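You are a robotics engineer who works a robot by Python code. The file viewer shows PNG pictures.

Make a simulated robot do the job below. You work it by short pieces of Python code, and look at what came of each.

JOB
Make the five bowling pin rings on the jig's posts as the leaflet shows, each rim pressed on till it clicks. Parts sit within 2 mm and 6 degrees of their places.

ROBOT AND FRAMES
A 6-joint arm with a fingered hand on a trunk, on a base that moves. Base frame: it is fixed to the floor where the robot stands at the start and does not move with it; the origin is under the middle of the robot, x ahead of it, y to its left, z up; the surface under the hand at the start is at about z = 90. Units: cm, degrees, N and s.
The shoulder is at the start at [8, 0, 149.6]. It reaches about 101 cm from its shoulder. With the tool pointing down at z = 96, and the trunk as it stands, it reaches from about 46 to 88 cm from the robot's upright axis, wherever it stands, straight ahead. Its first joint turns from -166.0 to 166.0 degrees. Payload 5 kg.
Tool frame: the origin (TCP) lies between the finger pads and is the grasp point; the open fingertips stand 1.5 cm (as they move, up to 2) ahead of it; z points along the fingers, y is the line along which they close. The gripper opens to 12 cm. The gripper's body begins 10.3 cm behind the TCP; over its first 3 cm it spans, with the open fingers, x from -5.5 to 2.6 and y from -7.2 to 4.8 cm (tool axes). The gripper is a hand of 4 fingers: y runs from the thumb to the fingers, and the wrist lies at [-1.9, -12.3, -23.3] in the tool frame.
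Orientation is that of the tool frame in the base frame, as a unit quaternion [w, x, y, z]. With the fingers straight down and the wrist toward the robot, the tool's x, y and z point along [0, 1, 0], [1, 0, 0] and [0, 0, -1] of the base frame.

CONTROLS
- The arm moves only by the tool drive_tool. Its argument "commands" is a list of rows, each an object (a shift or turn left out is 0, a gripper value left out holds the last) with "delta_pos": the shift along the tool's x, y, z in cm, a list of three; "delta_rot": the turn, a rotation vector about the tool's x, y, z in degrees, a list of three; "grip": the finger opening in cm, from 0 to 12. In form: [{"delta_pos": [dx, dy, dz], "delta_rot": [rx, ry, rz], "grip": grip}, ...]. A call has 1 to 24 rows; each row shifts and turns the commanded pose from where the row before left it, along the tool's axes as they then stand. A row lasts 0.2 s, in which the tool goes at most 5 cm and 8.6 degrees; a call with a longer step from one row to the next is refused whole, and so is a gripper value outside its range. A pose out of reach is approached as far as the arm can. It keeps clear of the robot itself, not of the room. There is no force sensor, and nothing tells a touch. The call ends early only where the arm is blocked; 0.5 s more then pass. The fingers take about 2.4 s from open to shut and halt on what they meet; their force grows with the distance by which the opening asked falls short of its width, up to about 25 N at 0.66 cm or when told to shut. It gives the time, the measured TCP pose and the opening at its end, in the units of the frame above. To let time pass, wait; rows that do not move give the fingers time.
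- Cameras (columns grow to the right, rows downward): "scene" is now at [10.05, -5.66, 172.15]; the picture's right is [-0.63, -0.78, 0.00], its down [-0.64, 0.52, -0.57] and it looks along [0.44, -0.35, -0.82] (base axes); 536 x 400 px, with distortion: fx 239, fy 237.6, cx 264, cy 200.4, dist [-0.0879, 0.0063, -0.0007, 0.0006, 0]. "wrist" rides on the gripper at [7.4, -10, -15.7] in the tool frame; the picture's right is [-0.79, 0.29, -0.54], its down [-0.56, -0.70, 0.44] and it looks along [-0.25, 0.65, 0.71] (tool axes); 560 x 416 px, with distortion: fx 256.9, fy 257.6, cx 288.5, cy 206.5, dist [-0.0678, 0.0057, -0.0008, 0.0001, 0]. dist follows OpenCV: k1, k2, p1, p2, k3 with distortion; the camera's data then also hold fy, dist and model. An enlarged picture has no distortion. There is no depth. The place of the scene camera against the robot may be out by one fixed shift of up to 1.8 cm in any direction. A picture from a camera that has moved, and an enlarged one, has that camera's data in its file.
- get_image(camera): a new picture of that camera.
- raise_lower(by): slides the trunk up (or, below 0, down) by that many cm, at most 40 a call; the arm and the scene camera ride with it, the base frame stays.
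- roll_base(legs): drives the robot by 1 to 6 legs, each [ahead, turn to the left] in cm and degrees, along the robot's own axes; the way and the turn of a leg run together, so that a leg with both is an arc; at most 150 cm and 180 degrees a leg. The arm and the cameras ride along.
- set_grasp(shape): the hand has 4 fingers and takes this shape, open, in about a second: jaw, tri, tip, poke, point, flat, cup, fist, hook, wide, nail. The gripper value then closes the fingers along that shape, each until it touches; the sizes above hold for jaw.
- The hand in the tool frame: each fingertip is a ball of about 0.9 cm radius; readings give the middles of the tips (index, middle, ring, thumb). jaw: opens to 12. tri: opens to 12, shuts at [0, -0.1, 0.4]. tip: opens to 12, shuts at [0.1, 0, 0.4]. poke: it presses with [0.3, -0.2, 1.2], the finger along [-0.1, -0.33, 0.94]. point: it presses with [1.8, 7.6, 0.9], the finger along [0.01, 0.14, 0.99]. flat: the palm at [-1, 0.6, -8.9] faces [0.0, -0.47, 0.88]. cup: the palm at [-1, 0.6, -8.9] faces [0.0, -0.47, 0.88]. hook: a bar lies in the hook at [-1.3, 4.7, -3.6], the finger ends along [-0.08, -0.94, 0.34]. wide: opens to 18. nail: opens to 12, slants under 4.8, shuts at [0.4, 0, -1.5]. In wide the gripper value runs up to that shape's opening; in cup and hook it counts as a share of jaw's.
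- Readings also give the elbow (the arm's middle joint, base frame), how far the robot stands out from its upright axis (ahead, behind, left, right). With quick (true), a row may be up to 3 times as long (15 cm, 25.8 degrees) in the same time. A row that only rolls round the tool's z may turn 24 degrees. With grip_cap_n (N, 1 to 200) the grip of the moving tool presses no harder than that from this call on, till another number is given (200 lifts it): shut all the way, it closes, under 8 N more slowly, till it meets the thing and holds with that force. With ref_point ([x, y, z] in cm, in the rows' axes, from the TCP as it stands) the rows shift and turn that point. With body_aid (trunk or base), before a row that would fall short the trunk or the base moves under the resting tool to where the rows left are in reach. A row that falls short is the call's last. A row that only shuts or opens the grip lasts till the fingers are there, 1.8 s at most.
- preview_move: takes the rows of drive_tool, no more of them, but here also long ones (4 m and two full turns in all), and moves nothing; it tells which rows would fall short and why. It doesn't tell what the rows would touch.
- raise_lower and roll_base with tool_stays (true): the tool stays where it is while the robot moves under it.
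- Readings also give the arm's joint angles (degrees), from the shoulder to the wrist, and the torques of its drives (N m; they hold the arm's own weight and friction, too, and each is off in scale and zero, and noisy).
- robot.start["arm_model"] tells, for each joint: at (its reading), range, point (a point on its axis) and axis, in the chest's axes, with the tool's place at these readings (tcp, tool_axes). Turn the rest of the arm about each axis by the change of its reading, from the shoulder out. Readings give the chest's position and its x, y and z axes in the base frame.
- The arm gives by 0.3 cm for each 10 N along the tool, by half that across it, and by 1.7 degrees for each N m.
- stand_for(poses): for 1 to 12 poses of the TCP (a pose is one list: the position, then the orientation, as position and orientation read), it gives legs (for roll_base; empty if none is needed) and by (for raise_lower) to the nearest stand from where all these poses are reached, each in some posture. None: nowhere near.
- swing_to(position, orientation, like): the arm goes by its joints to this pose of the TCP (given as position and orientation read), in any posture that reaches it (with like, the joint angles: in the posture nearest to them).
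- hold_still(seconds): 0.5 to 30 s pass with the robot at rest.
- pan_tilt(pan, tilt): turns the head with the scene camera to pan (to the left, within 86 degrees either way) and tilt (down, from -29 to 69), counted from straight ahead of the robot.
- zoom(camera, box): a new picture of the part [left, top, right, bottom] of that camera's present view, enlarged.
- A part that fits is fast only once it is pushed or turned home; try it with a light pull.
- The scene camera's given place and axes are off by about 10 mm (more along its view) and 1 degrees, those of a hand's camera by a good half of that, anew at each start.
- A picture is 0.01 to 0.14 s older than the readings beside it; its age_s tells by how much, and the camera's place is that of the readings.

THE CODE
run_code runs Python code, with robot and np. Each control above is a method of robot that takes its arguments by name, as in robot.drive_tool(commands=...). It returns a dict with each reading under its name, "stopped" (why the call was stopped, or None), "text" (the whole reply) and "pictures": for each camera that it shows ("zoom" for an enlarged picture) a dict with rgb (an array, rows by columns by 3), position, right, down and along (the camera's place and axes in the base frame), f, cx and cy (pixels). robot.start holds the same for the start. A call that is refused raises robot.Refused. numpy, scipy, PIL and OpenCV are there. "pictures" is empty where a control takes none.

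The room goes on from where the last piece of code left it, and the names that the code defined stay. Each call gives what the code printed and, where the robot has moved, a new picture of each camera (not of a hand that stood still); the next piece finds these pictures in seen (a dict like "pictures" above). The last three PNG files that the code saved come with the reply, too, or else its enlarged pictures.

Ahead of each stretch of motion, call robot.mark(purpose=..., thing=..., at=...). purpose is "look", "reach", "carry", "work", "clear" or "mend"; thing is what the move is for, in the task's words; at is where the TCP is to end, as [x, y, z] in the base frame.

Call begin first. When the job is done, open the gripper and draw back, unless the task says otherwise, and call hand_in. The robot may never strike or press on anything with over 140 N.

Request:
begin()

```text
The code runs in /workdir/runs/start0.
time_s: 0.0
position: [70.35, 12.68, 115.16]
orientation: [0.0, 0.707, 0.707, 0.0]
width: 11.94
shape: jaw
fingertips: [[0.8, 6.76, 0.41], [-1.37, 6.95, 0.53], [-3.62, 6.85, -0.02], [-0.03, -6.92, 0.23]]
joint angles: [-12.2, 31.6, 0.0, 104.0, -7.4, -99.2, 8.6]
joint torques: [1.51, 24.33, -1.22, 7.65, 0.07, 1.46, 0.19]
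elbow: [32.06, 5.38, 116.53]
trunk travel left (down, up): [-77.5, 6.5]
robot x, y, heading: [-0.25, 0.2, 0.0]
stands out: [79.5, 29.6, 33.8, 33.8]
chest position: [0.17, -0.07, 149.56]
chest axes: [[1.0, 0.0, -0.0001], [0.0, 1.0, 0.0], [0.0001, 0.0, 1.0]]
head pan, tilt: [-38.9, 55.5]
at 0 s; pictures: scene, wrist
```

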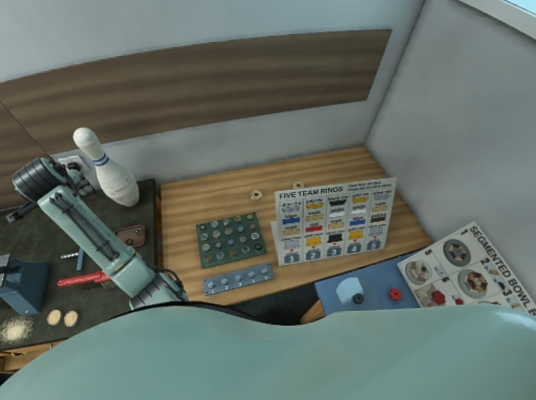

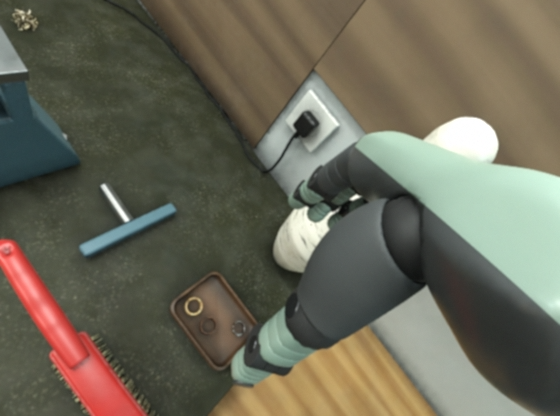

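```python
from PIL import Image
import json
print(robot.start.keys())
print(robot.start['arm_model'])
def save(p,name,scale=1):
    im=Image.fromarray(np.asarray(p['rgb']).astype(np.uint8))
    if scale!=1: im=im.resize((int(im.width*scale),int(im.height*scale)),Image.LANCZOS)
    im.save(name)
r=robot.zoom(camera='scene',box=[265,170,405,275])
print(r['text'])
p=r['pictures']['zoom']; print({k:v for k,v in p.items() if k!='rgb'}, p['rgb'].shape)
save(p,'leaf.png',2)
r=robot.zoom(camera='scene',box=[180,205,290,300])
save(r['pictures']['zoom'],'tray.png',2)
print({k:v for k,v in robot.start['pictures']['scene'].items() if k!='rgb'})
```

```text
dict_keys(['stopped', 'text', 'time_s', 'position', 'orientation', 'width', 'shape', 'fingertips', 'joint angles', 'joint torques', 'elbow', 'trunk travel left (down, up)', 'robot x, y, heading', 'stands out', 'chest position', 'chest axes', 'head pan, tilt', 'pictures', 'arm_model'])
{'at': [-12.16, 31.61, 0.0, 104.03, -7.37, -99.19, 8.58], 'range': [[-164.0, 164.0], [-66.0, 124.0], [0.0, 0.0], [2.0, 147.0], [-164.0, 164.0], [-115.0, 115.0], [-172.0, 172.0]], 'point': [[7.98, -0.01, 10.51], [7.98, -0.01, 0.01], [14.24, 1.34, -10.39], [32.07, 5.18, -32.63], [42.21, 7.37, -27.56], [58.0, 10.77, -11.03], [62.22, 10.77, -16.62]], 'axis': [[0.0001, 0.0, -1.0], [0.2106, -0.9776, 0.0], [0.0, 0.0, 0.0], [0.2106, -0.9776, 0.0], [0.6834, 0.1472, 0.7151], [0.1192, -0.9888, 0.0897], [0.6018, 0.0001, -0.7986]], 'slides': [False, False, False, False, False, False, False], 'tcp': [70.3, 12.72, -34.33], 'tool_axes': [[-0.0001, 1.0, 0.0001], [1.0, 0.0001, 0.0], [0.0, 0.0001, -1.0]]}
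3.60 times; it has an f, cx and cy of its own
{'position': array([ 10.05,  -5.66, 172.15]), 'right': array([-6.273e-01, -7.788e-01,  1.000e-04]), 'down': array([-0.6422,  0.5172, -0.5658]), 'along': array([ 0.4406, -0.355 , -0.8245]), 'f': 860.3, 'cx': 1.7, 'cy': 113.6, 'age_s': 0.032} (396, 536, 3)
{'position': array([ 10.05,  -5.66, 172.15]), 'right': array([-6.273e-01, -7.788e-01,  1.000e-04]), 'down': array([-0.6422,  0.5172, -0.5658]), 'along': array([ 0.4406, -0.355 , -0.8245]), 'f': 239.0, 'cx': 264.0, 'cy': 200.4, 'fy': 237.6, 'dist': array([-0.0879,  0.0063, -0.0007,  0.0006,  0.    ]), 'model': 'radial', 'age_s': 0.032}
at 0 s; pictures: leaf.png, tray.png
```

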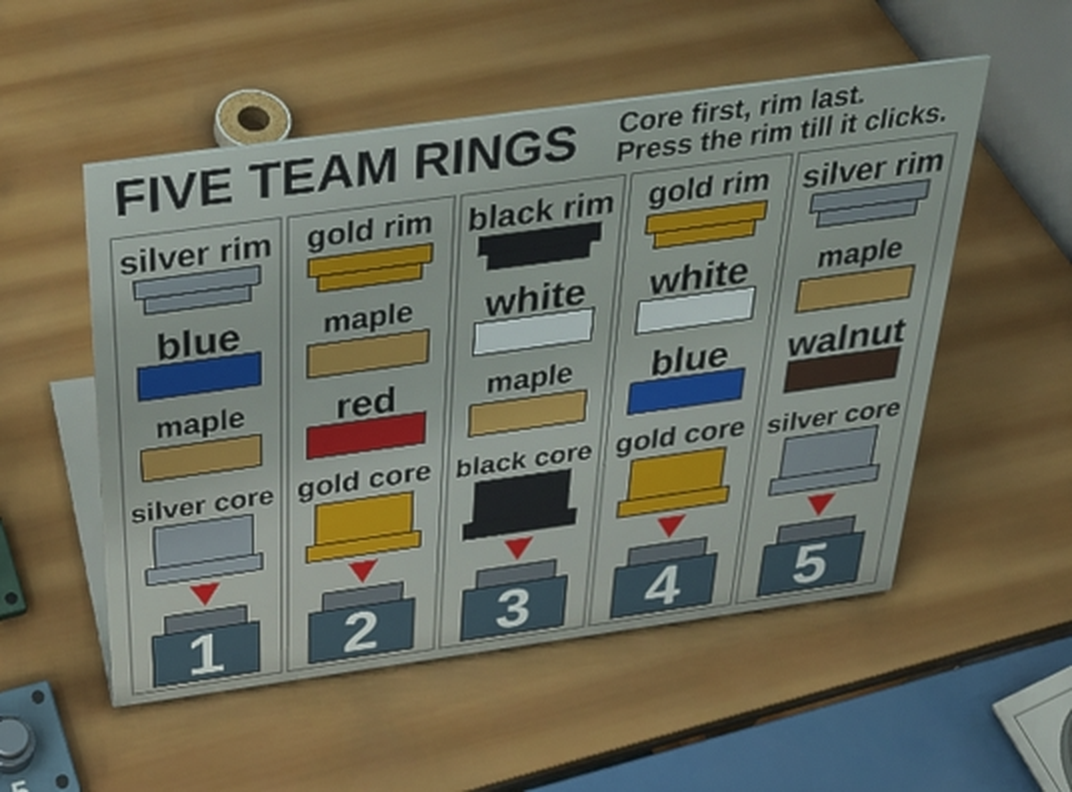

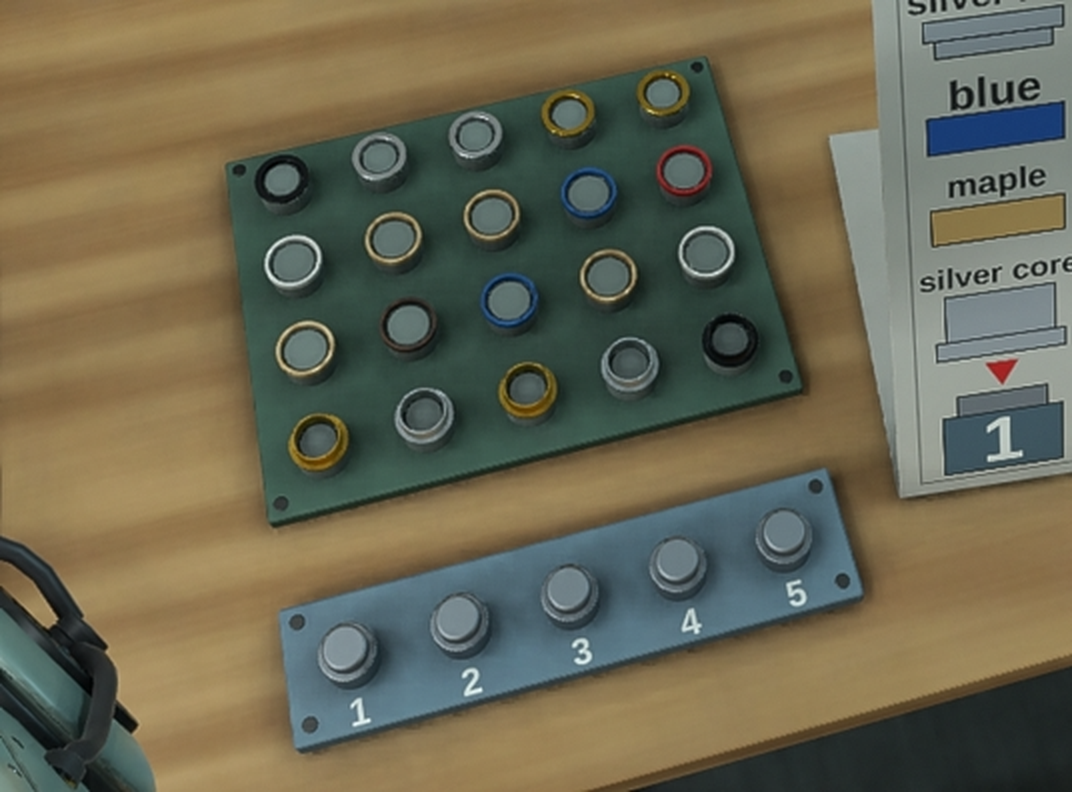

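```python
r=robot.zoom(camera='scene',box=[190,208,275,271]); Z_tray=r['pictures']['zoom']; print(r['text'],{k:v for k,v in Z_tray.items() if k!='rgb'})
save(Z_tray,'tray.png',3)
r=robot.zoom(camera='scene',box=[195,245,280,308]); Z_jig=r['pictures']['zoom']; print(r['text'],{k:v for k,v in Z_jig.items() if k!='rgb'})
save(Z_jig,'jig.png',3)
save(robot.start['pictures']['scene'],'scene.png',3)
```

```text
6.11 times; it has an f, cx and cy of its own {'position': array([ 10.05,  -5.66, 172.15]), 'right': array([-6.273e-01, -7.788e-01,  1.000e-04]), 'down': array([-0.6422,  0.5172, -0.5658]), 'along': array([ 0.4406, -0.355 , -0.8245]), 'f': 1461.0, 'cx': 464.4, 'cy': -46.6, 'age_s': 0.032}
5.98 times; it has an f, cx and cy of its own {'position': array([ 10.05,  -5.66, 172.15]), 'right': array([-6.273e-01, -7.788e-01,  1.000e-04]), 'down': array([-0.6422,  0.5172, -0.5658]), 'along': array([ 0.4406, -0.355 , -0.8245]), 'f': 1428.4, 'cx': 431.3, 'cy': -269.5, 'age_s': 0.032}
at 0 s; pictures: tray.png, jig.png, scene.png
```

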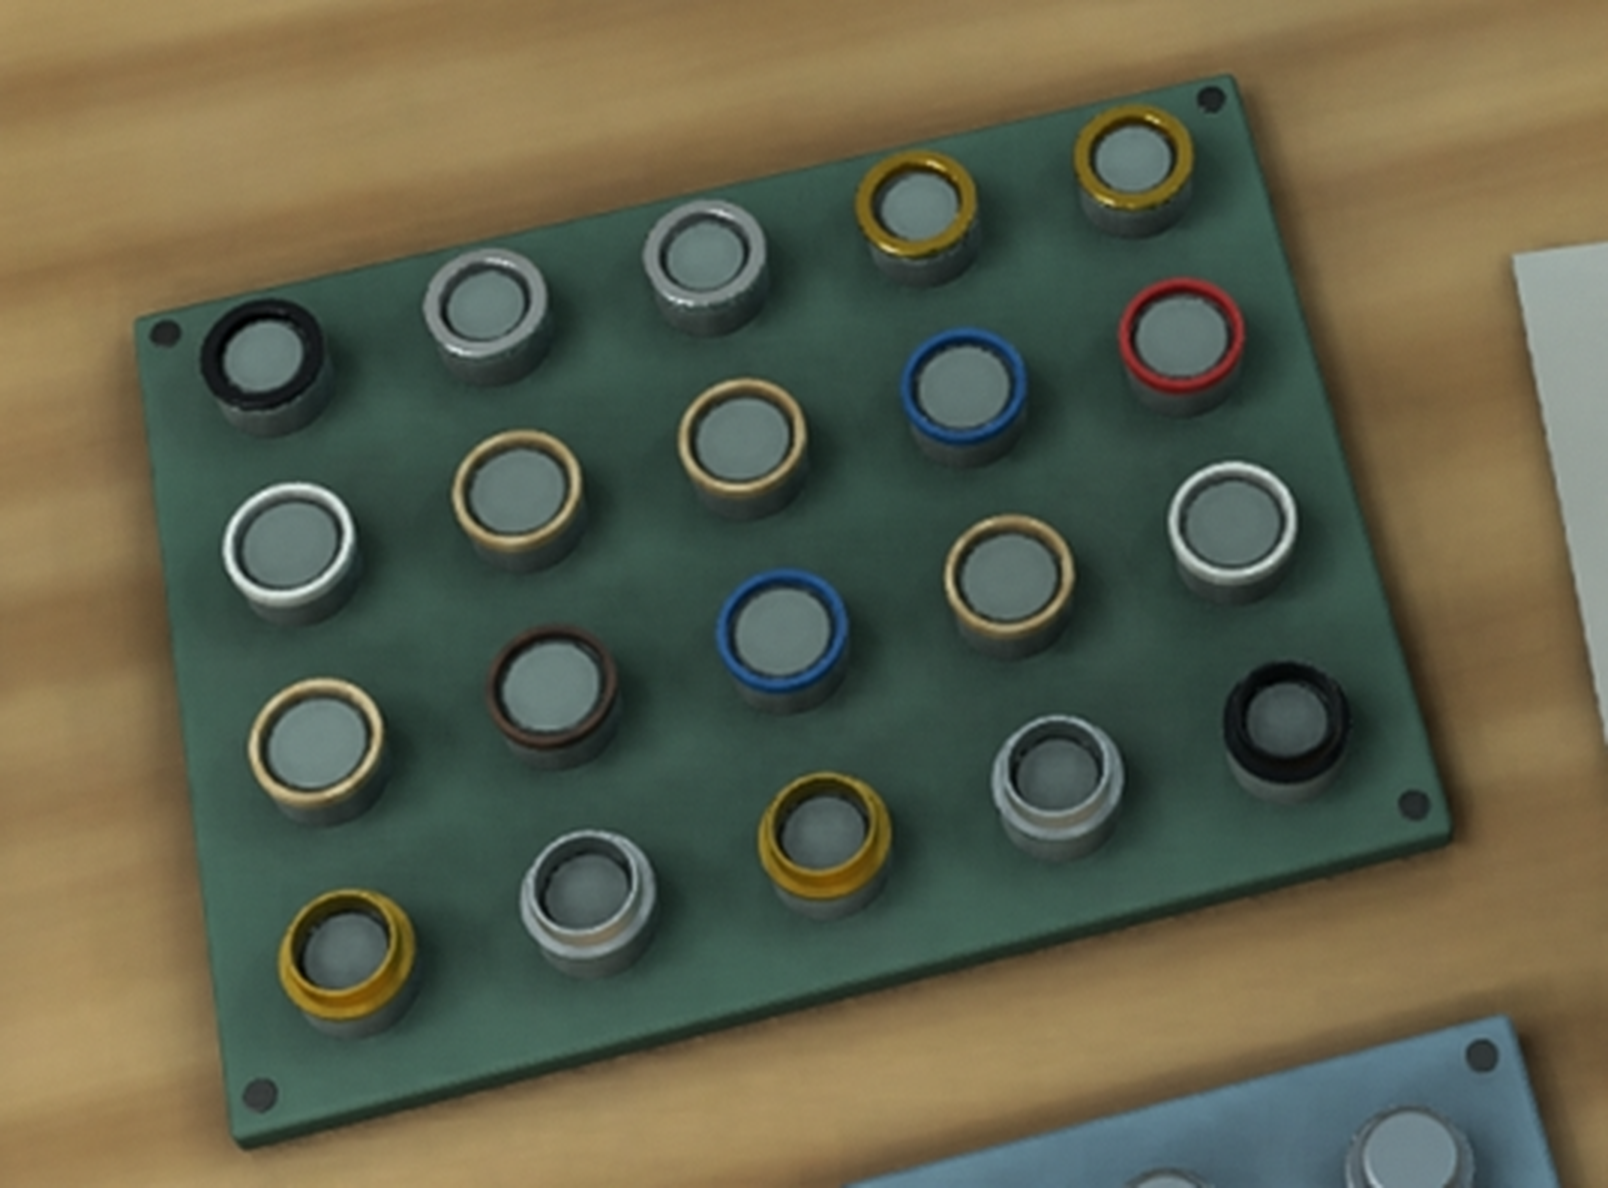

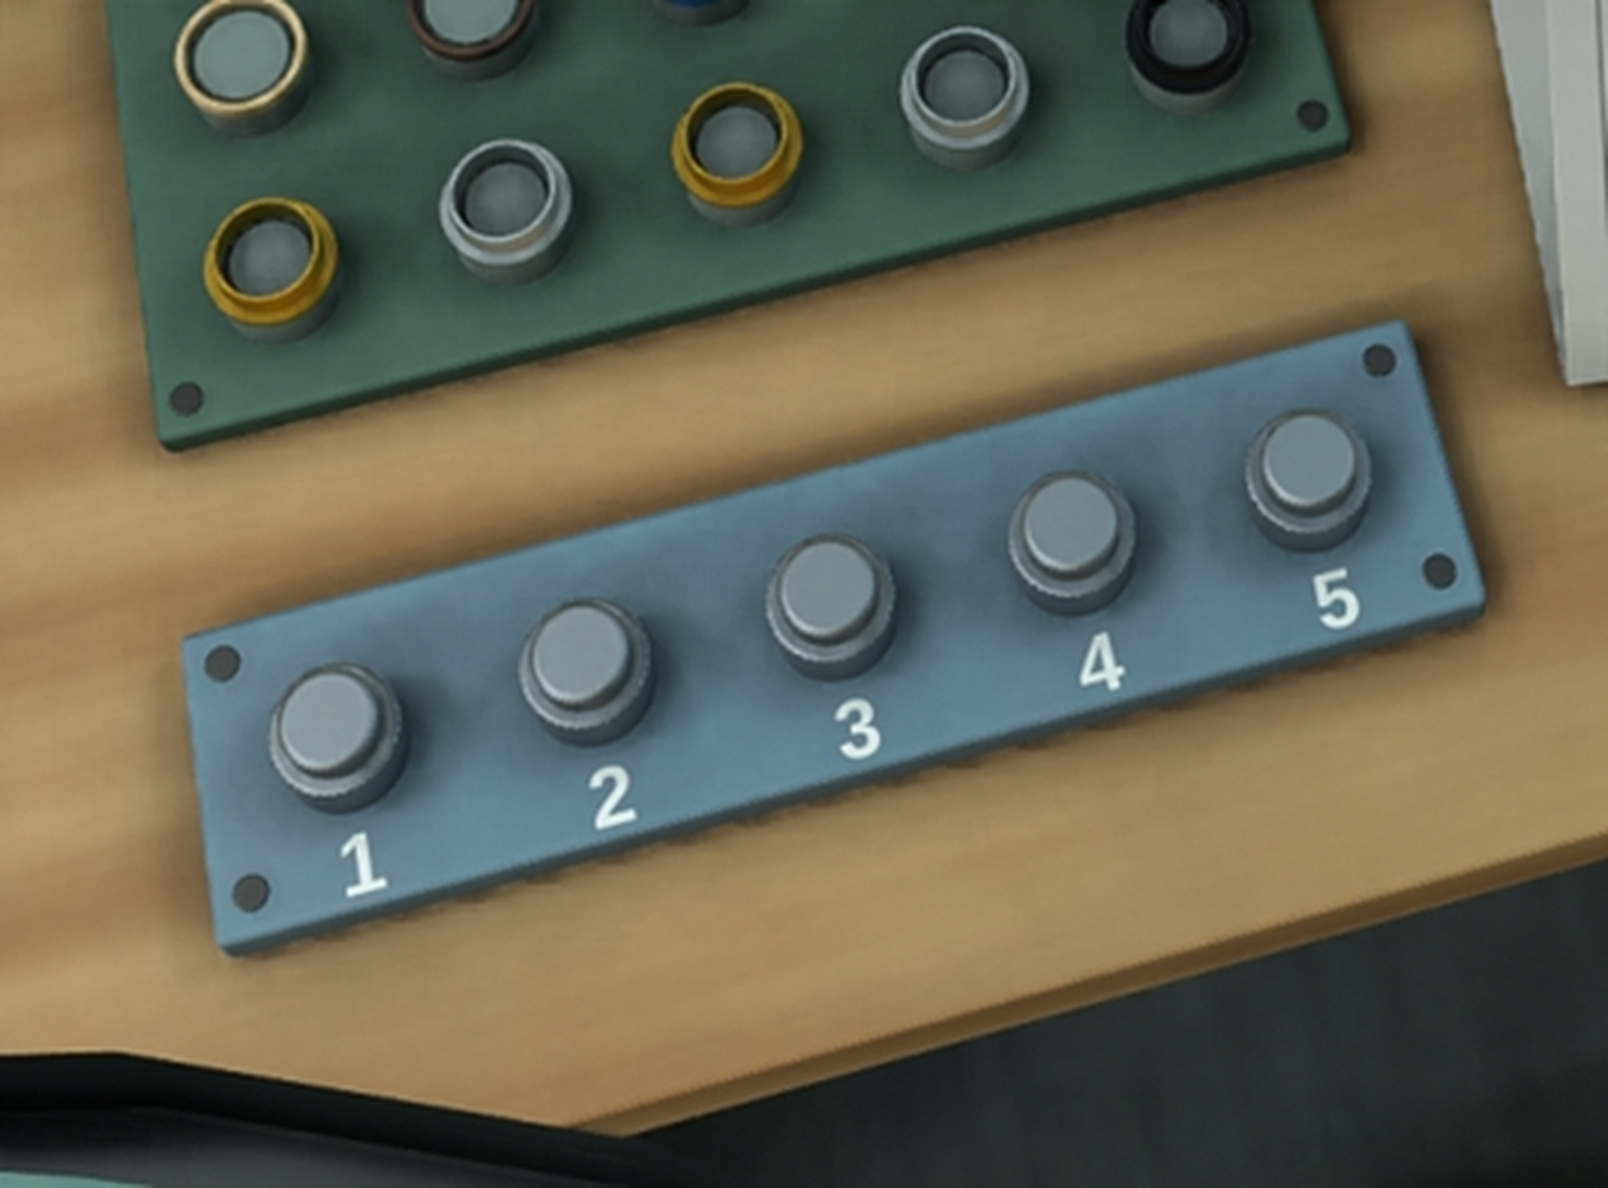

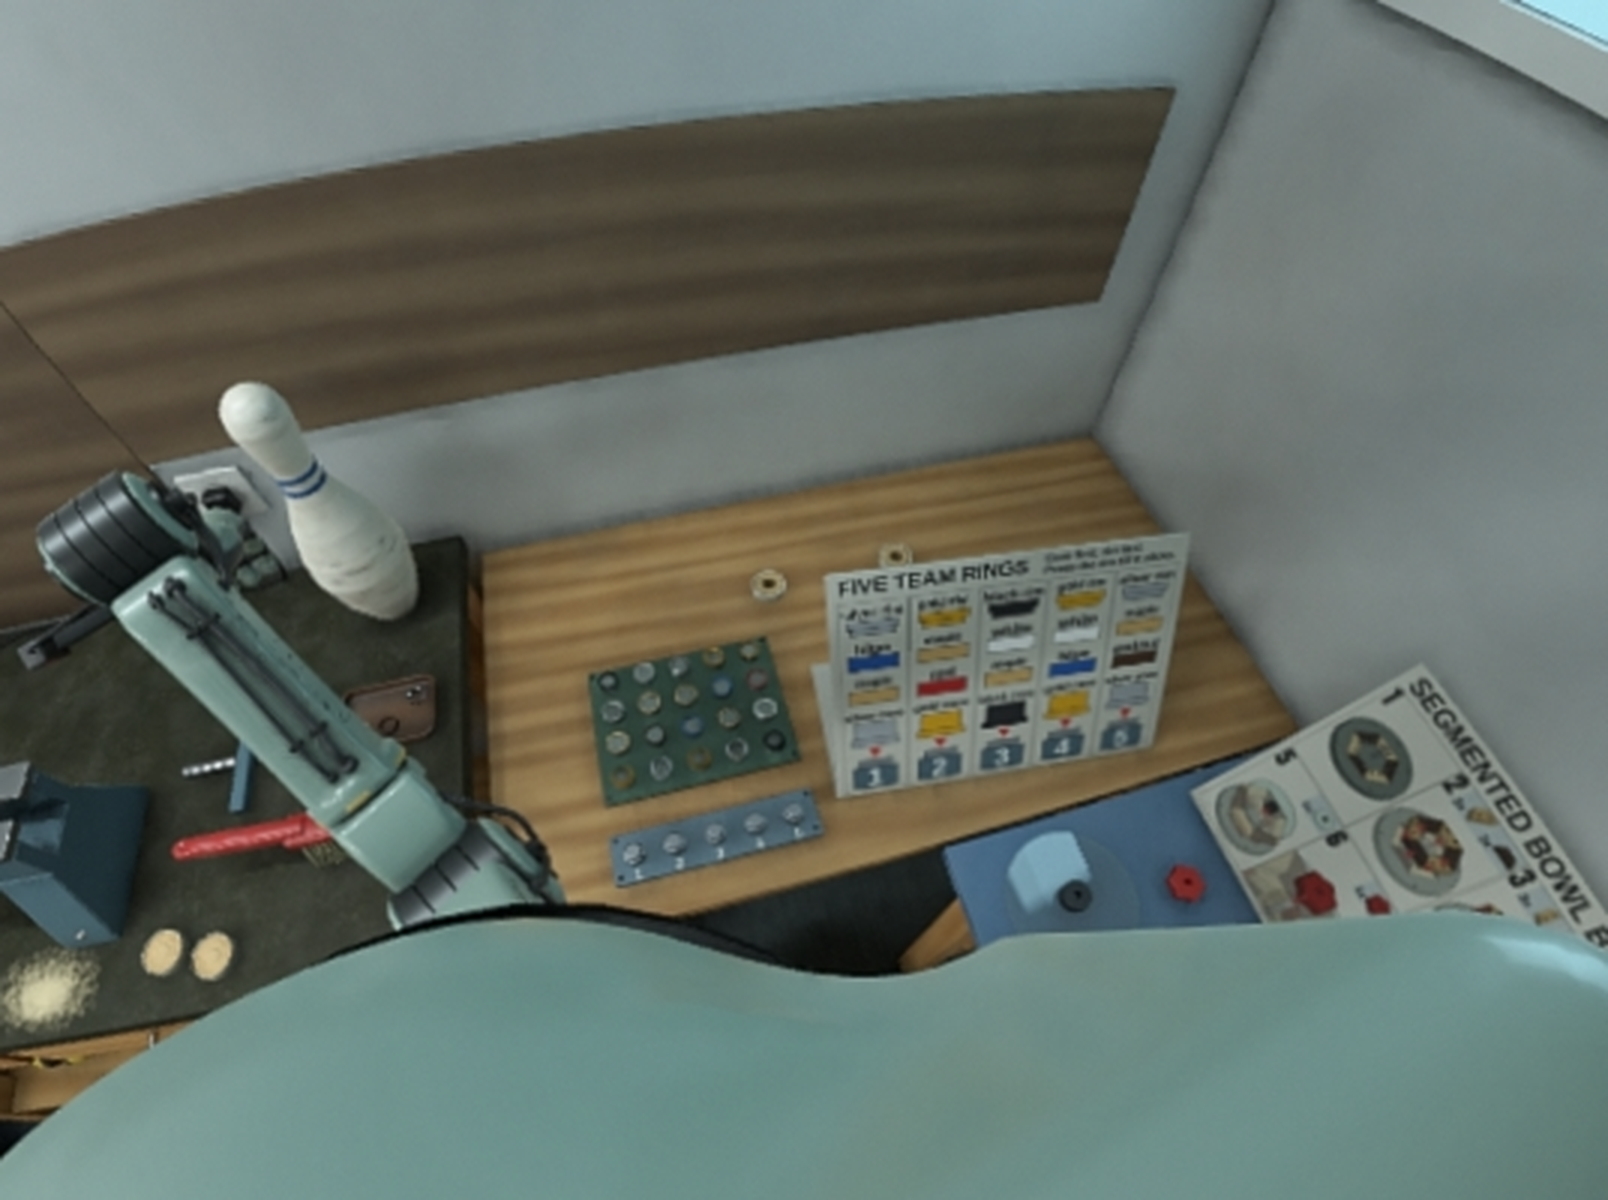

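```python
import cv2
from scipy.spatial.transform import Rotation as Rot
np.set_printoptions(precision=2,suppress=True,linewidth=160)
def camR(p): return np.array([p['right'],p['down'],p['along']],float)
def ray(p,u,v):
    fx=p['f']; fy=p.get('fy',fx)
    if 'dist' in p and p['dist'] is not None:
        K=np.array([[fx,0,p['cx']],[0,fy,p['cy']],[0,0,1.]])
        x,y=cv2.undistortPointsIter(np.array([[[u,v]]],float),K,np.array(p['dist'],float),None,None,(3,50,1e-9))[0,0]
    else: x,y=(u-p['cx'])/fx,(v-p['cy'])/fy
    d=np.array([x,y,1.])@camR(p); return d/np.linalg.norm(d)
def onz(p,u,v,z):
    d=ray(p,u,v); o=np.array(p['position'],float); return o+d*(z-o[2])/d[2]
def proj(p,X):
    X=np.atleast_2d(X); c=(X-np.array(p['position']))@camR(p).T
    x=c[:,0]/c[:,2]; y=c[:,1]/c[:,2]
    fx=p['f']; fy=p.get('fy',fx)
    if 'dist' in p and p['dist'] is not None:
        k1,k2,p1,p2,k3=p['dist']; r2=x*x+y*y; s=1+k1*r2+k2*r2*r2+k3*r2**3
        x,y=x*s+2*p1*x*y+p2*(r2+2*x*x), y*s+p1*(r2+2*y*y)+2*p2*x*y
    return np.c_[fx*x+p['cx'],fy*y+p['cy']]
def d3(u,v,s=3): return ((u+.5)/s-.5,(v+.5)/s-.5)
tray_px={ 'r':[(263,355),(486,303),(704,253),(917,204),(1134,157)],
 'b2':[(290,543),(518,490),(743,436),(964,385),(1182,335)],
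 'b1':[(317,743),(552,686),(782,630),(1010,575),(1233,522)],
 'c':[(347,941),(587,881),(825,822),(1058,764),(1288,710)]}
for k,v in tray_px.items():
    print(k,[onz(Z_tray,*d3(*q),92.5)[:2].round(2).tolist() for q in v])
post_px=[(329,718),(581,652),(828,586),(1070,522),(1308,460)]
print([onz(Z_jig,*d3(*q),92.5)[:2].round(2).tolist() for q in post_px])
for q in [(165,333),(1211,99),(260,1095),(1414,804)]: print('trayhole',onz(Z_tray,*d3(*q),90.6))
for q in [(222,663),(1379,359),(251,892),(1439,571)]: print('jighole',onz(Z_jig,*d3(*q),90.6))
S0=robot.start['pictures']['scene']
for n,q,z in [('leaf bl',(838,797),90),('leaf br',(1152,748),90),('leaf back l',(811,664),90),('table corner back r',(1095,437),90),('table back l',(484,553),90),('table fr',(1297,728),90),('table front',(700,912),90),('pin base',(385,600),90),('blue corner',(945,850),90),('green corner',(462,537),90)]:
    print(n,onz(S0,*d3(*q),z))
print(np.linalg.norm(onz(Z_tray,*d3(224,543),92.5)-onz(Z_tray,*d3(357,543),92.5)))
print(np.linalg.norm(onz(Z_jig,*d3(281,718),92.5)-onz(Z_jig,*d3(378,718),92.5)))
```

```text
r [[57.59, -14.24], [55.75, -18.44], [53.92, -22.6], [52.1, -26.72], [50.17, -30.94]]
b2 [[53.58, -12.5], [51.72, -16.66], [49.89, -20.86], [48.03, -25.01], [46.16, -29.17]]
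b1 [[49.57, -10.71], [47.72, -14.9], [45.88, -19.07], [44.02, -23.26], [42.17, -27.4]]
c [[45.77, -9.09], [43.93, -13.26], [42.07, -17.46], [40.22, -21.63], [38.31, -25.78]]
[[37.48, -5.3], [35.61, -9.5], [33.75, -13.71], [31.9, -17.9], [30.02, -22.07]]
trayhole [ 60.47 -13.11  90.6 ]
trayhole [ 51.24 -33.73  90.6 ]
trayhole [45.04 -6.31 90.6 ]
trayhole [ 35.87 -26.97  90.6 ]
jighole [40.25 -4.26 90.6 ]
jighole [ 31.17 -24.79  90.6 ]
jighole [36.38 -2.56 90.6 ]
jighole [ 27.3  -23.06  90.6 ]
leaf bl [ 28.83 -27.6   90.  ]
leaf br [  8.58 -61.96  90.  ]
leaf back l [ 44.76 -36.66  90.  ]
table corner back r [  48.45 -102.2    90.  ]
table back l [ 89.69 -10.85  90.  ]
table fr [ -2.48 -79.34  90.  ]
table front [28.3  -7.39 90.  ]
pin base [90.98  4.39 90.  ]
blue corner [ 16.38 -32.92  90.  ]
green corner [94.79 -9.5  90.  ]
2.64856300753953
1.757361493949102
at 0 s; pictures: none, as the robot has not moved
```

```python
W0=robot.start['pictures']['wrist']; print({k:v for k,v in W0.items() if k!='rgb'})
save(W0,'w0.png',3)
r=robot.zoom(camera='scene',box=[110,150,260,262]); Za=r['pictures']['zoom']; save(Za,'za.png',3)
r=robot.zoom(camera='scene',box=[180,250,400,400]); Zb=r['pictures']['zoom']; save(Zb,'zb.png',2)
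```

```text
{'position': array([ 60.37,  20.04, 130.85]), 'right': array([ 0.29, -0.79,  0.54]), 'down': array([-0.7 , -0.56, -0.44]), 'along': array([ 0.65, -0.25, -0.72]), 'f': 256.9, 'cx': 288.5, 'cy': 206.5, 'fy': 257.6, 'dist': array([-0.07,  0.01, -0.  ,  0.  ,  0.  ]), 'model': 'radial', 'age_s': 0.034}
at 0 s; pictures: w0.png, za.png, zb.png
```

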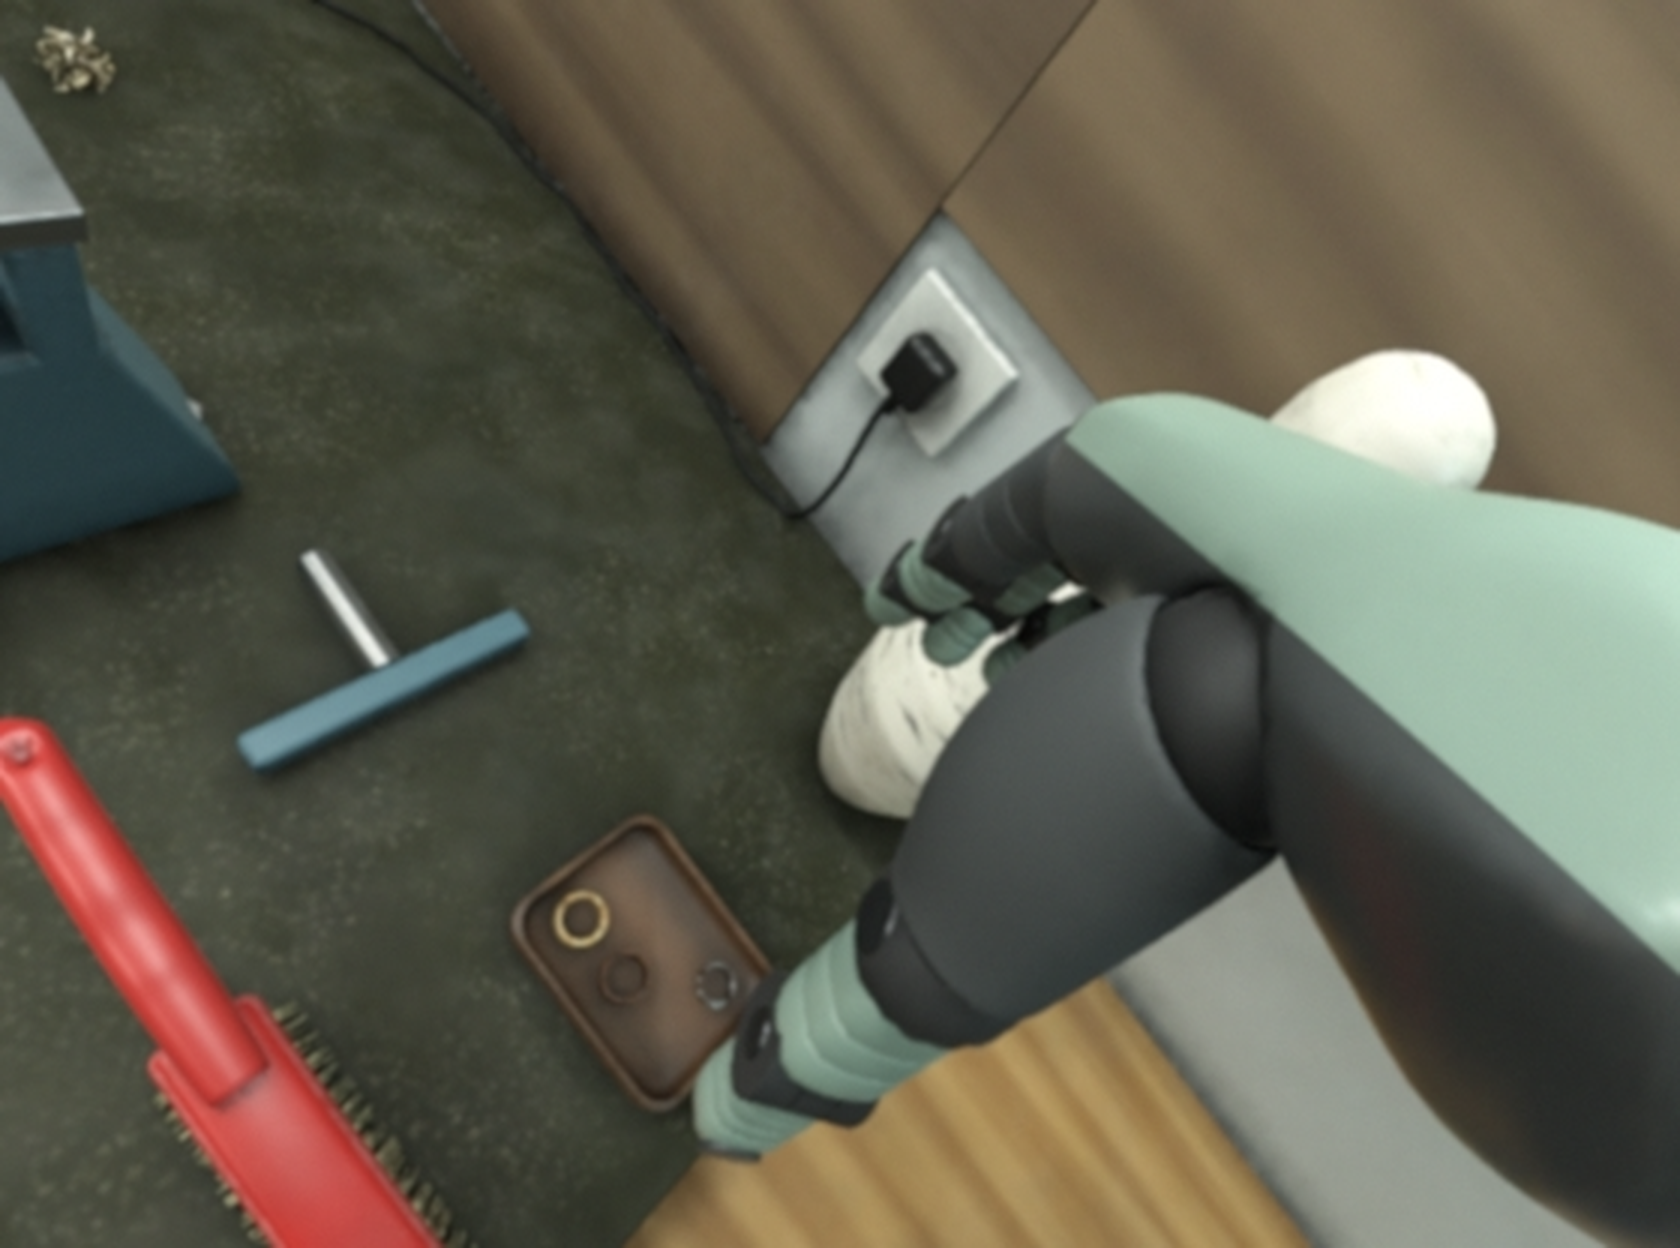

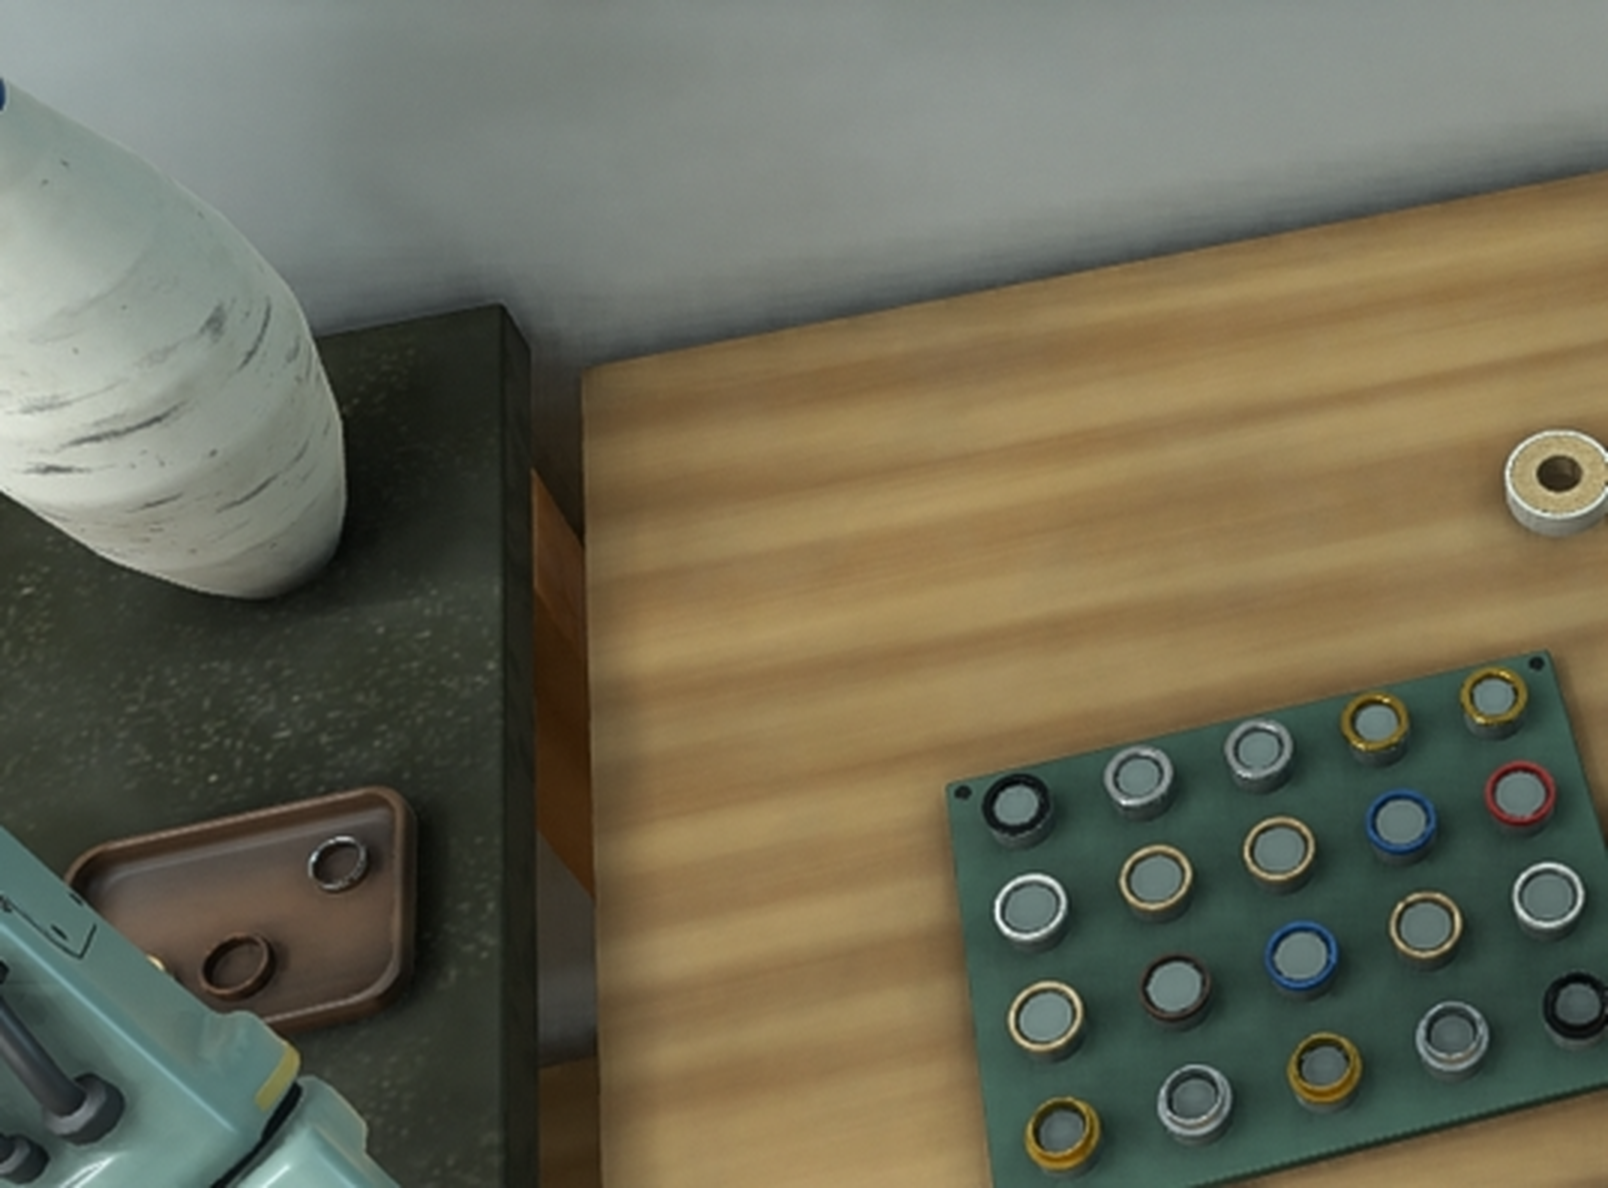

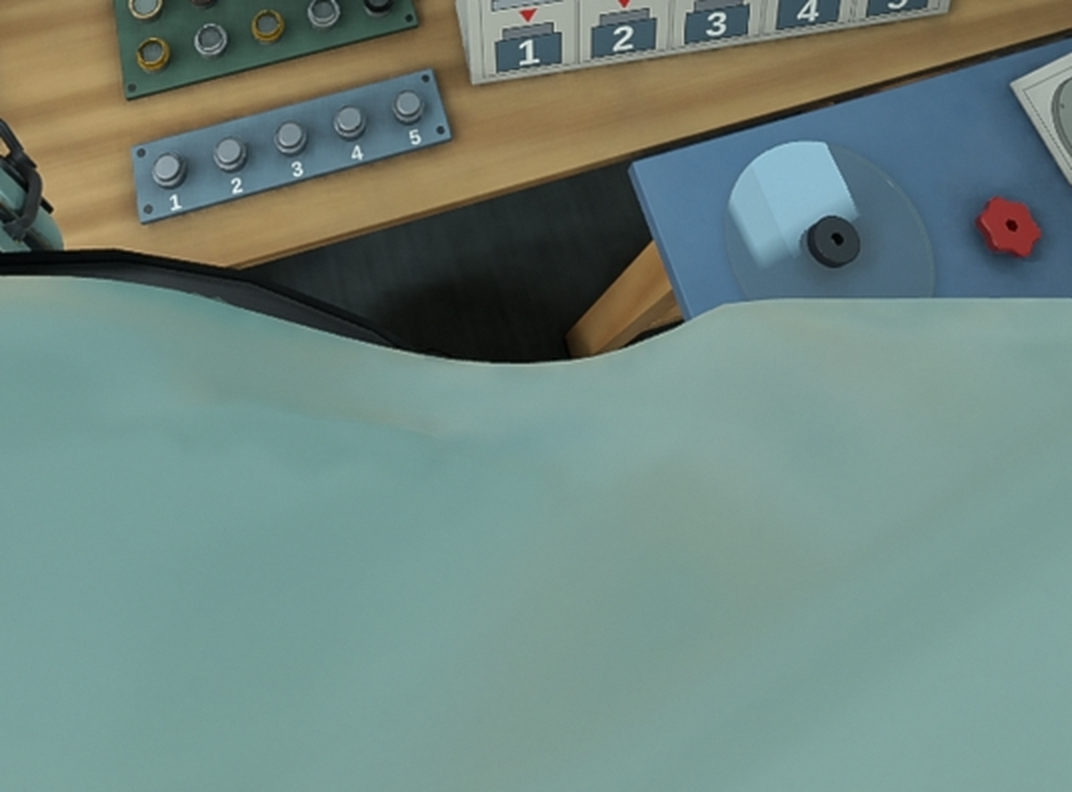

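```python
def tri(obs):
    A=np.zeros((3,3));b=np.zeros(3)
    for p,u,v in obs:
        d=ray(p,u,v);M=np.eye(3)-np.outer(d,d);A+=M;b+=M@np.array(p['position'])
    X=np.linalg.solve(A,b)
    return X,[np.linalg.norm(np.cross(X-np.array(p['position']),ray(p,u,v))).round(2) for p,u,v in obs]
print('ring silver',tri([(W0,*d3(718,986)),(Za,*d3(338,864))]))
print('ring brown',tri([(W0,*d3(624,978)),(Za,*d3(238,966))]))
for z in [70,74,76,78,80,82,85,90]:
    a=onz(Za,*d3(583,371),z); b=onz(Za,*d3(1600,173),z)
    n=np.array([-(b-a)[1],(b-a)[0],0]);n/=np.linalg.norm(n)
    print(z,a,[round((onz(W0,*d3(*q),z)-a)@n,2) for q in [(1108,980),(1308,1244)]], 'wall',round((onz(Za,*d3(502,305),90)-a)@n,2))
print(onz(Za,*d3(502,305),90),onz(Za,*d3(502,1180),90),onz(Za,*d3(320,338),90))
print(onz(W0,*d3(700,1158),90),onz(W0,*d3(625,1246),90))
```

```text
ring silver (array([69.98,  6.52, 93.44]), [np.float64(0.39), np.float64(0.39)])
ring brown (array([68.37, 10.84, 93.45]), [np.float64(0.37), np.float64(0.37)])
70 [108.64 -11.94  70.  ] [np.float64(-1.31), np.float64(-1.37)] wall -13.38
74 [104.78 -11.7   74.  ] [np.float64(-1.35), np.float64(-1.41)] wall -9.76
76 [102.85 -11.57  76.  ] [np.float64(-1.37), np.float64(-1.43)] wall -7.94
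78 [100.92 -11.45  78.  ] [np.float64(-1.39), np.float64(-1.45)] wall -6.13
80 [ 98.99 -11.33  80.  ] [np.float64(-1.41), np.float64(-1.47)] wall -4.32
82 [ 97.06 -11.2   82.  ] [np.float64(-1.44), np.float64(-1.49)] wall -2.5
85 [ 94.16 -11.02  85.  ] [np.float64(-1.47), np.float64(-1.52)] wall 0.21
90 [ 89.34 -10.71  90.  ] [np.float64(-1.52), np.float64(-1.57)] wall 4.75
[95.06 -9.53 90.  ] [57.5   7.11 90.  ] [98.29 -2.53 90.  ]
[63.22  3.15 90.  ] [58.97  5.01 90.  ]
at 0 s; pictures: none, as the robot has not moved
```

```python
def Ryaw(a,tilt=0):
    a=np.radians(a); y=np.array([np.cos(a),np.sin(a),0]); z=np.array([0,0,-1.]); x=np.cross(y,z)
    return np.c_[x,y,z]@Rot.from_euler('y',tilt,degrees=True).as_matrix()
def quat(R):
    q=Rot.from_matrix(R).as_quat(); return [float(q[3]),*map(float,q[:3])]
def Rq(q): return Rot.from_quat([q[1],q[2],q[3],q[0]]).as_matrix()
zt=87
pts=[onz(Z_tray,*d3(*tray_px['r'][0]),zt),onz(Z_tray,*d3(*tray_px['r'][4]),zt),onz(Z_jig,*d3(*post_px[0]),zt),onz(Z_jig,*d3(*post_px[4]),zt)]
print(np.array(pts))
for a in [21,-24,-69,-114,66]:
    poses=[[*map(float,p+[0,0,dz]),*quat(Ryaw(a))] for p in pts for dz in (0,8)]
    r=robot.stand_for(poses=poses); print(a,r['text'])
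for n,q,z in [('leaf bl',(838,797),85),('leaf br',(1152,748),85),('leaf back l',(811,664),85),('table front',(700,912),85),('blue corner',(945,850),85),('blue corner',(945,850),75)]:
    print(n,onz(S0,*d3(*q),z))
for z in [95,100,105,110]: print(z,onz(S0,*d3(823,576),z),onz(S0,*d3(1190,533),z))
```

```text
[[ 60.87 -14.84  87.  ]
 [ 52.94 -32.69  87.  ]
 [ 39.38  -5.27  87.  ]
 [ 31.4  -23.21  87.  ]]
21 legs: [[7.5, 0.0], [0.0, 15.0]]
by: 0.0
-24 legs: [[-7.5, 0.0]]
by: -10.0
-69 legs: [[0.0, -90.0], [-7.5, 0.0], [0.0, 90.0]]
by: -10.0
-114 legs: [[0.0, 63.4], [16.77, 0.0], [0.0, -63.4]]
by: 0.0
66 legs: None
by: None
leaf bl [ 29.98 -28.93  85.  ]
leaf br [  8.49 -65.38  85.  ]
leaf back l [ 46.87 -38.55  85.  ]
table front [29.41 -7.49 85.  ]
blue corner [ 16.76 -34.58  85.  ]
blue corner [ 17.53 -37.9   75.  ]
95 [ 52.09 -44.69  95.  ] [ 24.86 -91.03  95.  ]
100 [ 49.37 -42.16 100.  ] [ 23.9 -85.5 100. ]
105 [ 46.64 -39.63 105.  ] [ 22.94 -79.97 105.  ]
110 [ 43.92 -37.1  110.  ] [ 21.98 -74.43 110.  ]
at 0 s; pictures: scene, wrist
```

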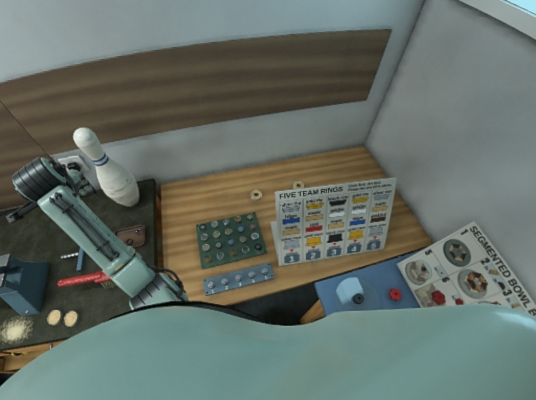

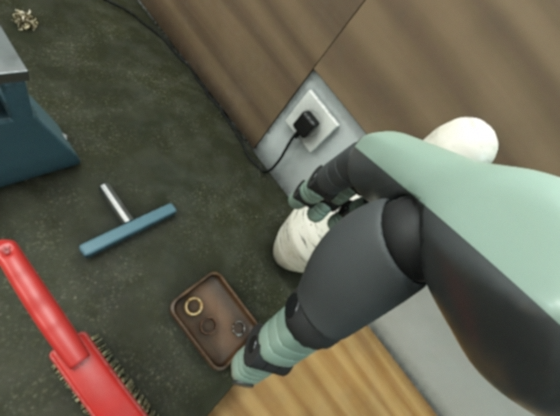

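```python
from scipy.optimize import least_squares
AM=robot.start['arm_model']
def fk(q,chest=None):
    T=np.eye(4); P=[]
    for i in range(7):
        ax=np.array(AM['axis'][i]); pt=np.array(AM['point'][i])
        P.append((T@np.r_[pt,1])[:3])
        if np.linalg.norm(ax)<.5: continue
        R=Rot.from_rotvec(ax/np.linalg.norm(ax)*np.radians(q[i]-AM['at'][i])).as_matrix()
        M=np.eye(4);M[:3,:3]=R;M[:3,3]=pt-R@pt;T=T@M
    p=(T@np.r_[AM['tcp'],1])[:3]; R=T[:3,:3]@np.array(AM['tool_axes']).T
    c=np.array([0.17,-0.07,149.56]) if chest is None else np.array(chest)
    return p+c,R,np.array(P)+c
def ik(p,R,chest=None,q0=None):
    q0=np.array(AM['at']) if q0 is None else q0
    def f(q):
        pp,RR,_=fk(q,chest); return np.r_[pp-p,30*Rot.from_matrix(RR@R.T).as_rotvec(),q[2]]
    s=least_squares(f,q0); return s.x,s.cost,fk(s.x,chest)[2]
def longrow(p0,R0,p1,R1):
    return {'delta_pos':(R0.T@(np.array(p1)-p0)).tolist(),'delta_rot':np.degrees(Rot.from_matrix(R0.T@R1).as_rotvec()).tolist()}
p0=np.array(robot.start['position']);R0=Rq(robot.start['orientation'])
for tilt in [0,-15]:
    R=Ryaw(-69,tilt); print('tilt',tilt,'z axis',R[:,2])
    for p in pts:
        q,c,P=ik(p,R); print(p,q,round(c,3),'elbow',P[3],'wrist',P[5])
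        r=robot.preview_move(commands=[longrow(p0,R0,p,R)]); print('   ',r['text'].replace('\n',' | ')[:400])
```

```text
tilt 0 z axis [ 0.  0. -1.]
[ 60.87 -14.84  87.  ] [  4.89  12.29   0.    83.67 -33.38 -79.72  65.41] 0.0 elbow [ 20.56  -1.14 110.61] wrist [ 54.64  -4.05 110.3 ]
    every row is in reach | fingertips at the last pose, as now bent (base frame): [[64.0, -20.9, 86.7], [62.0, -21.7, 86.6], [59.9, -22.5, 87.1], [58.4, -8.4, 86.9]]
[ 52.94 -32.69  87.  ] [ 29.52   8.86  -0.    88.23 -24.24 -68.75  42.6 ] 0.0 elbow [ 16.94  -5.05 109.94] wrist [ 46.71 -21.91 110.3 ]
    every row is in reach | fingertips at the last pose, as now bent (base frame): [[56.1, -38.7, 86.7], [54.1, -39.6, 86.6], [52.0, -40.4, 87.1], [50.4, -26.2, 86.9]]
[39.38 -5.27 87.  ] [-12.59 -17.56   0.   115.25 -36.55 -91.12  78.67] 0.0 elbow [ -0.23  -1.95 109.58] wrist [ 33.15   5.51 110.3 ]
    would fall short: row 1 (row 1: the arm would meet the robot's body; short by 1.7 cm and 3.0 degrees; the last pose is in reach with the trunk moved by -10.0 cm; with body_aid the robot looks for a place from which the rows are in reach) | fingertips at the last pose, as now bent (base frame): [[42.5, -11.3, 86.7], [40.5, -12.2, 86.6], [38.4, -13.0, 87.1], [36.9, 1.2, 86.9]]
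[ 31.4  -23.21  87.  ] [ 35.97 -24.23  -0.   119.79 -21.25 -64.87  36.82] 0.0 elbow [ -2.51   7.66 110.85] wrist [ 25.18 -12.42 110.3 ]
    would fall short: row 1 (row 1: the arm would meet the robot's body; short by 16.9 cm and 19.0 degrees; no clear posture reaches the last pose from here; it does with the base 10.0 cm ahead and 0.0 to the left; it does with the tool turned by [14.0, 5.0, 0.0] degrees about the base axes; with body_aid the robot looks for a place from which the rows are in reach) | fingertips at the last pose, as n
tilt -15 z axis [-0.24 -0.09 -0.97]
[ 60.87 -14.84  87.  ] [  1.97  20.87   0.    70.76 -39.42 -88.7   61.86] 0.0 elbow [ 26.27  -0.7  112.91] wrist [ 60.33  -1.87 110.01]
    every row is in reach | fingertips at the last pose, as now bent (base frame): [[63.9, -20.9, 86.5], [61.9, -21.8, 87.0], [60.1, -22.5, 88.0], [58.3, -8.4, 86.9]]
[ 52.94 -32.69  87.  ] [ 23.94  14.92   0.    79.53 -35.88 -77.4   42.67] 0.0 elbow [ 21.15  -5.85 111.23] wrist [ 52.4  -19.72 110.01]
    every row is in reach | fingertips at the last pose, as now bent (base frame): [[56.0, -38.8, 86.5], [54.0, -39.6, 87.0], [52.1, -40.3, 88.0], [50.4, -26.2, 86.9]]
[39.38 -5.27 87.  ] [ -14.2    -8.98   -0.    107.58  -39.95 -104.35   69.87] 0.0 elbow [  5.7   -0.7  108.75] wrist [ 38.84   7.69 110.01]
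    every row is in reach | fingertips at the last pose, as now bent (base frame): [[42.4, -11.3, 86.5], [40.4, -12.2, 87.0], [38.6, -12.9, 88.0], [36.8, 1.2, 86.9]]
[ 31.4  -23.21  87.  ] [ 24.11 -18.62   0.   115.54 -35.54 -79.31  41.06] 0.0 elbow [ -0.36   3.73 109.75] wrist [ 30.87 -10.24 110.01]
    would fall short: row 1 (row 1: the arm would meet the robot's body; short by 7.6 cm and 9.0 degrees; the last pose is in reach with the trunk moved by -10.0 cm; with body_aid the robot looks for a place from which the rows are in reach) | fingertips at the last pose, as now bent (base frame): [[34.4, -29.3, 86.5], [32.4, -30.1, 87.0], [30.6, -30.9, 88.0], [28.8, -16.7, 86.9]]
at 0 s; pictures: scene, wrist
```

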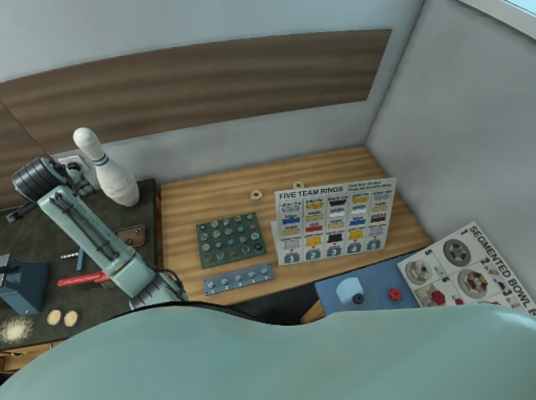

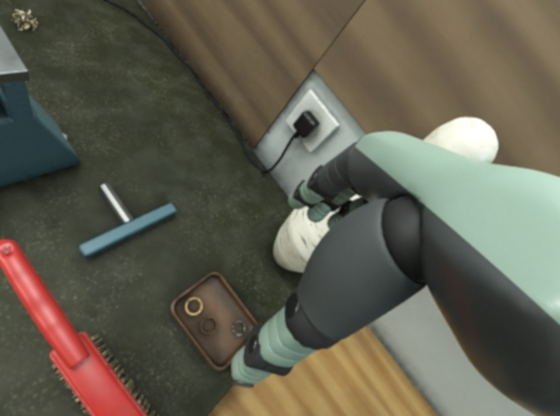

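```python
e1=np.array([-0.406,-0.914,0]);e2=np.array([0.914,-0.406,0])
def E(X): return np.array([X@e1,X@e2,X[2]])
for q in [(568,335),(572,357)]: 
    X=onz(Zb,*d3(*q,2),0); print('leg foot',X,E(X))
for z in (75,85,90):
  for q in [(634,163),(692,316)]:
    X=onz(Zb,*d3(*q,2),z); print('blue edge',X,E(X))
for q in [(0,1047),(235,998)]:
    X=onz(S0,*d3(*q),90); print('green front',X,E(X))
r=robot.zoom(camera='scene',box=[270,275,350,335]); save(r['pictures']['zoom'],'leg.png',2)
r=robot.zoom(camera='scene',box=[0,290,120,380]); save(r['pictures']['zoom'],'left.png',2)
```

```text
leg foot [ 11.93 -37.85   0.  ] [29.75 26.28  0.  ]
leg foot [  9.5  -36.32   0.  ] [29.34 23.43  0.  ]
blue edge [ 17.43 -38.11  75.  ] [27.75 31.4  75.  ]
blue edge [  5.66 -32.86  75.  ] [27.74 18.51 75.  ]
blue edge [ 16.67 -34.77  85.  ] [25.01 29.35 85.  ]
blue edge [  6.11 -30.06  85.  ] [25.   17.79 85.  ]
blue edge [ 16.29 -33.1   90.  ] [23.64 28.32 90.  ]
blue edge [  6.33 -28.66  90.  ] [23.63 17.43 90.  ]
green front [62.19 65.41 90.  ] [-85.03  30.29  90.  ]
green front [51.12 38.5  90.  ] [-55.95  31.09  90.  ]
at 0 s; pictures: leg.png, left.png
```

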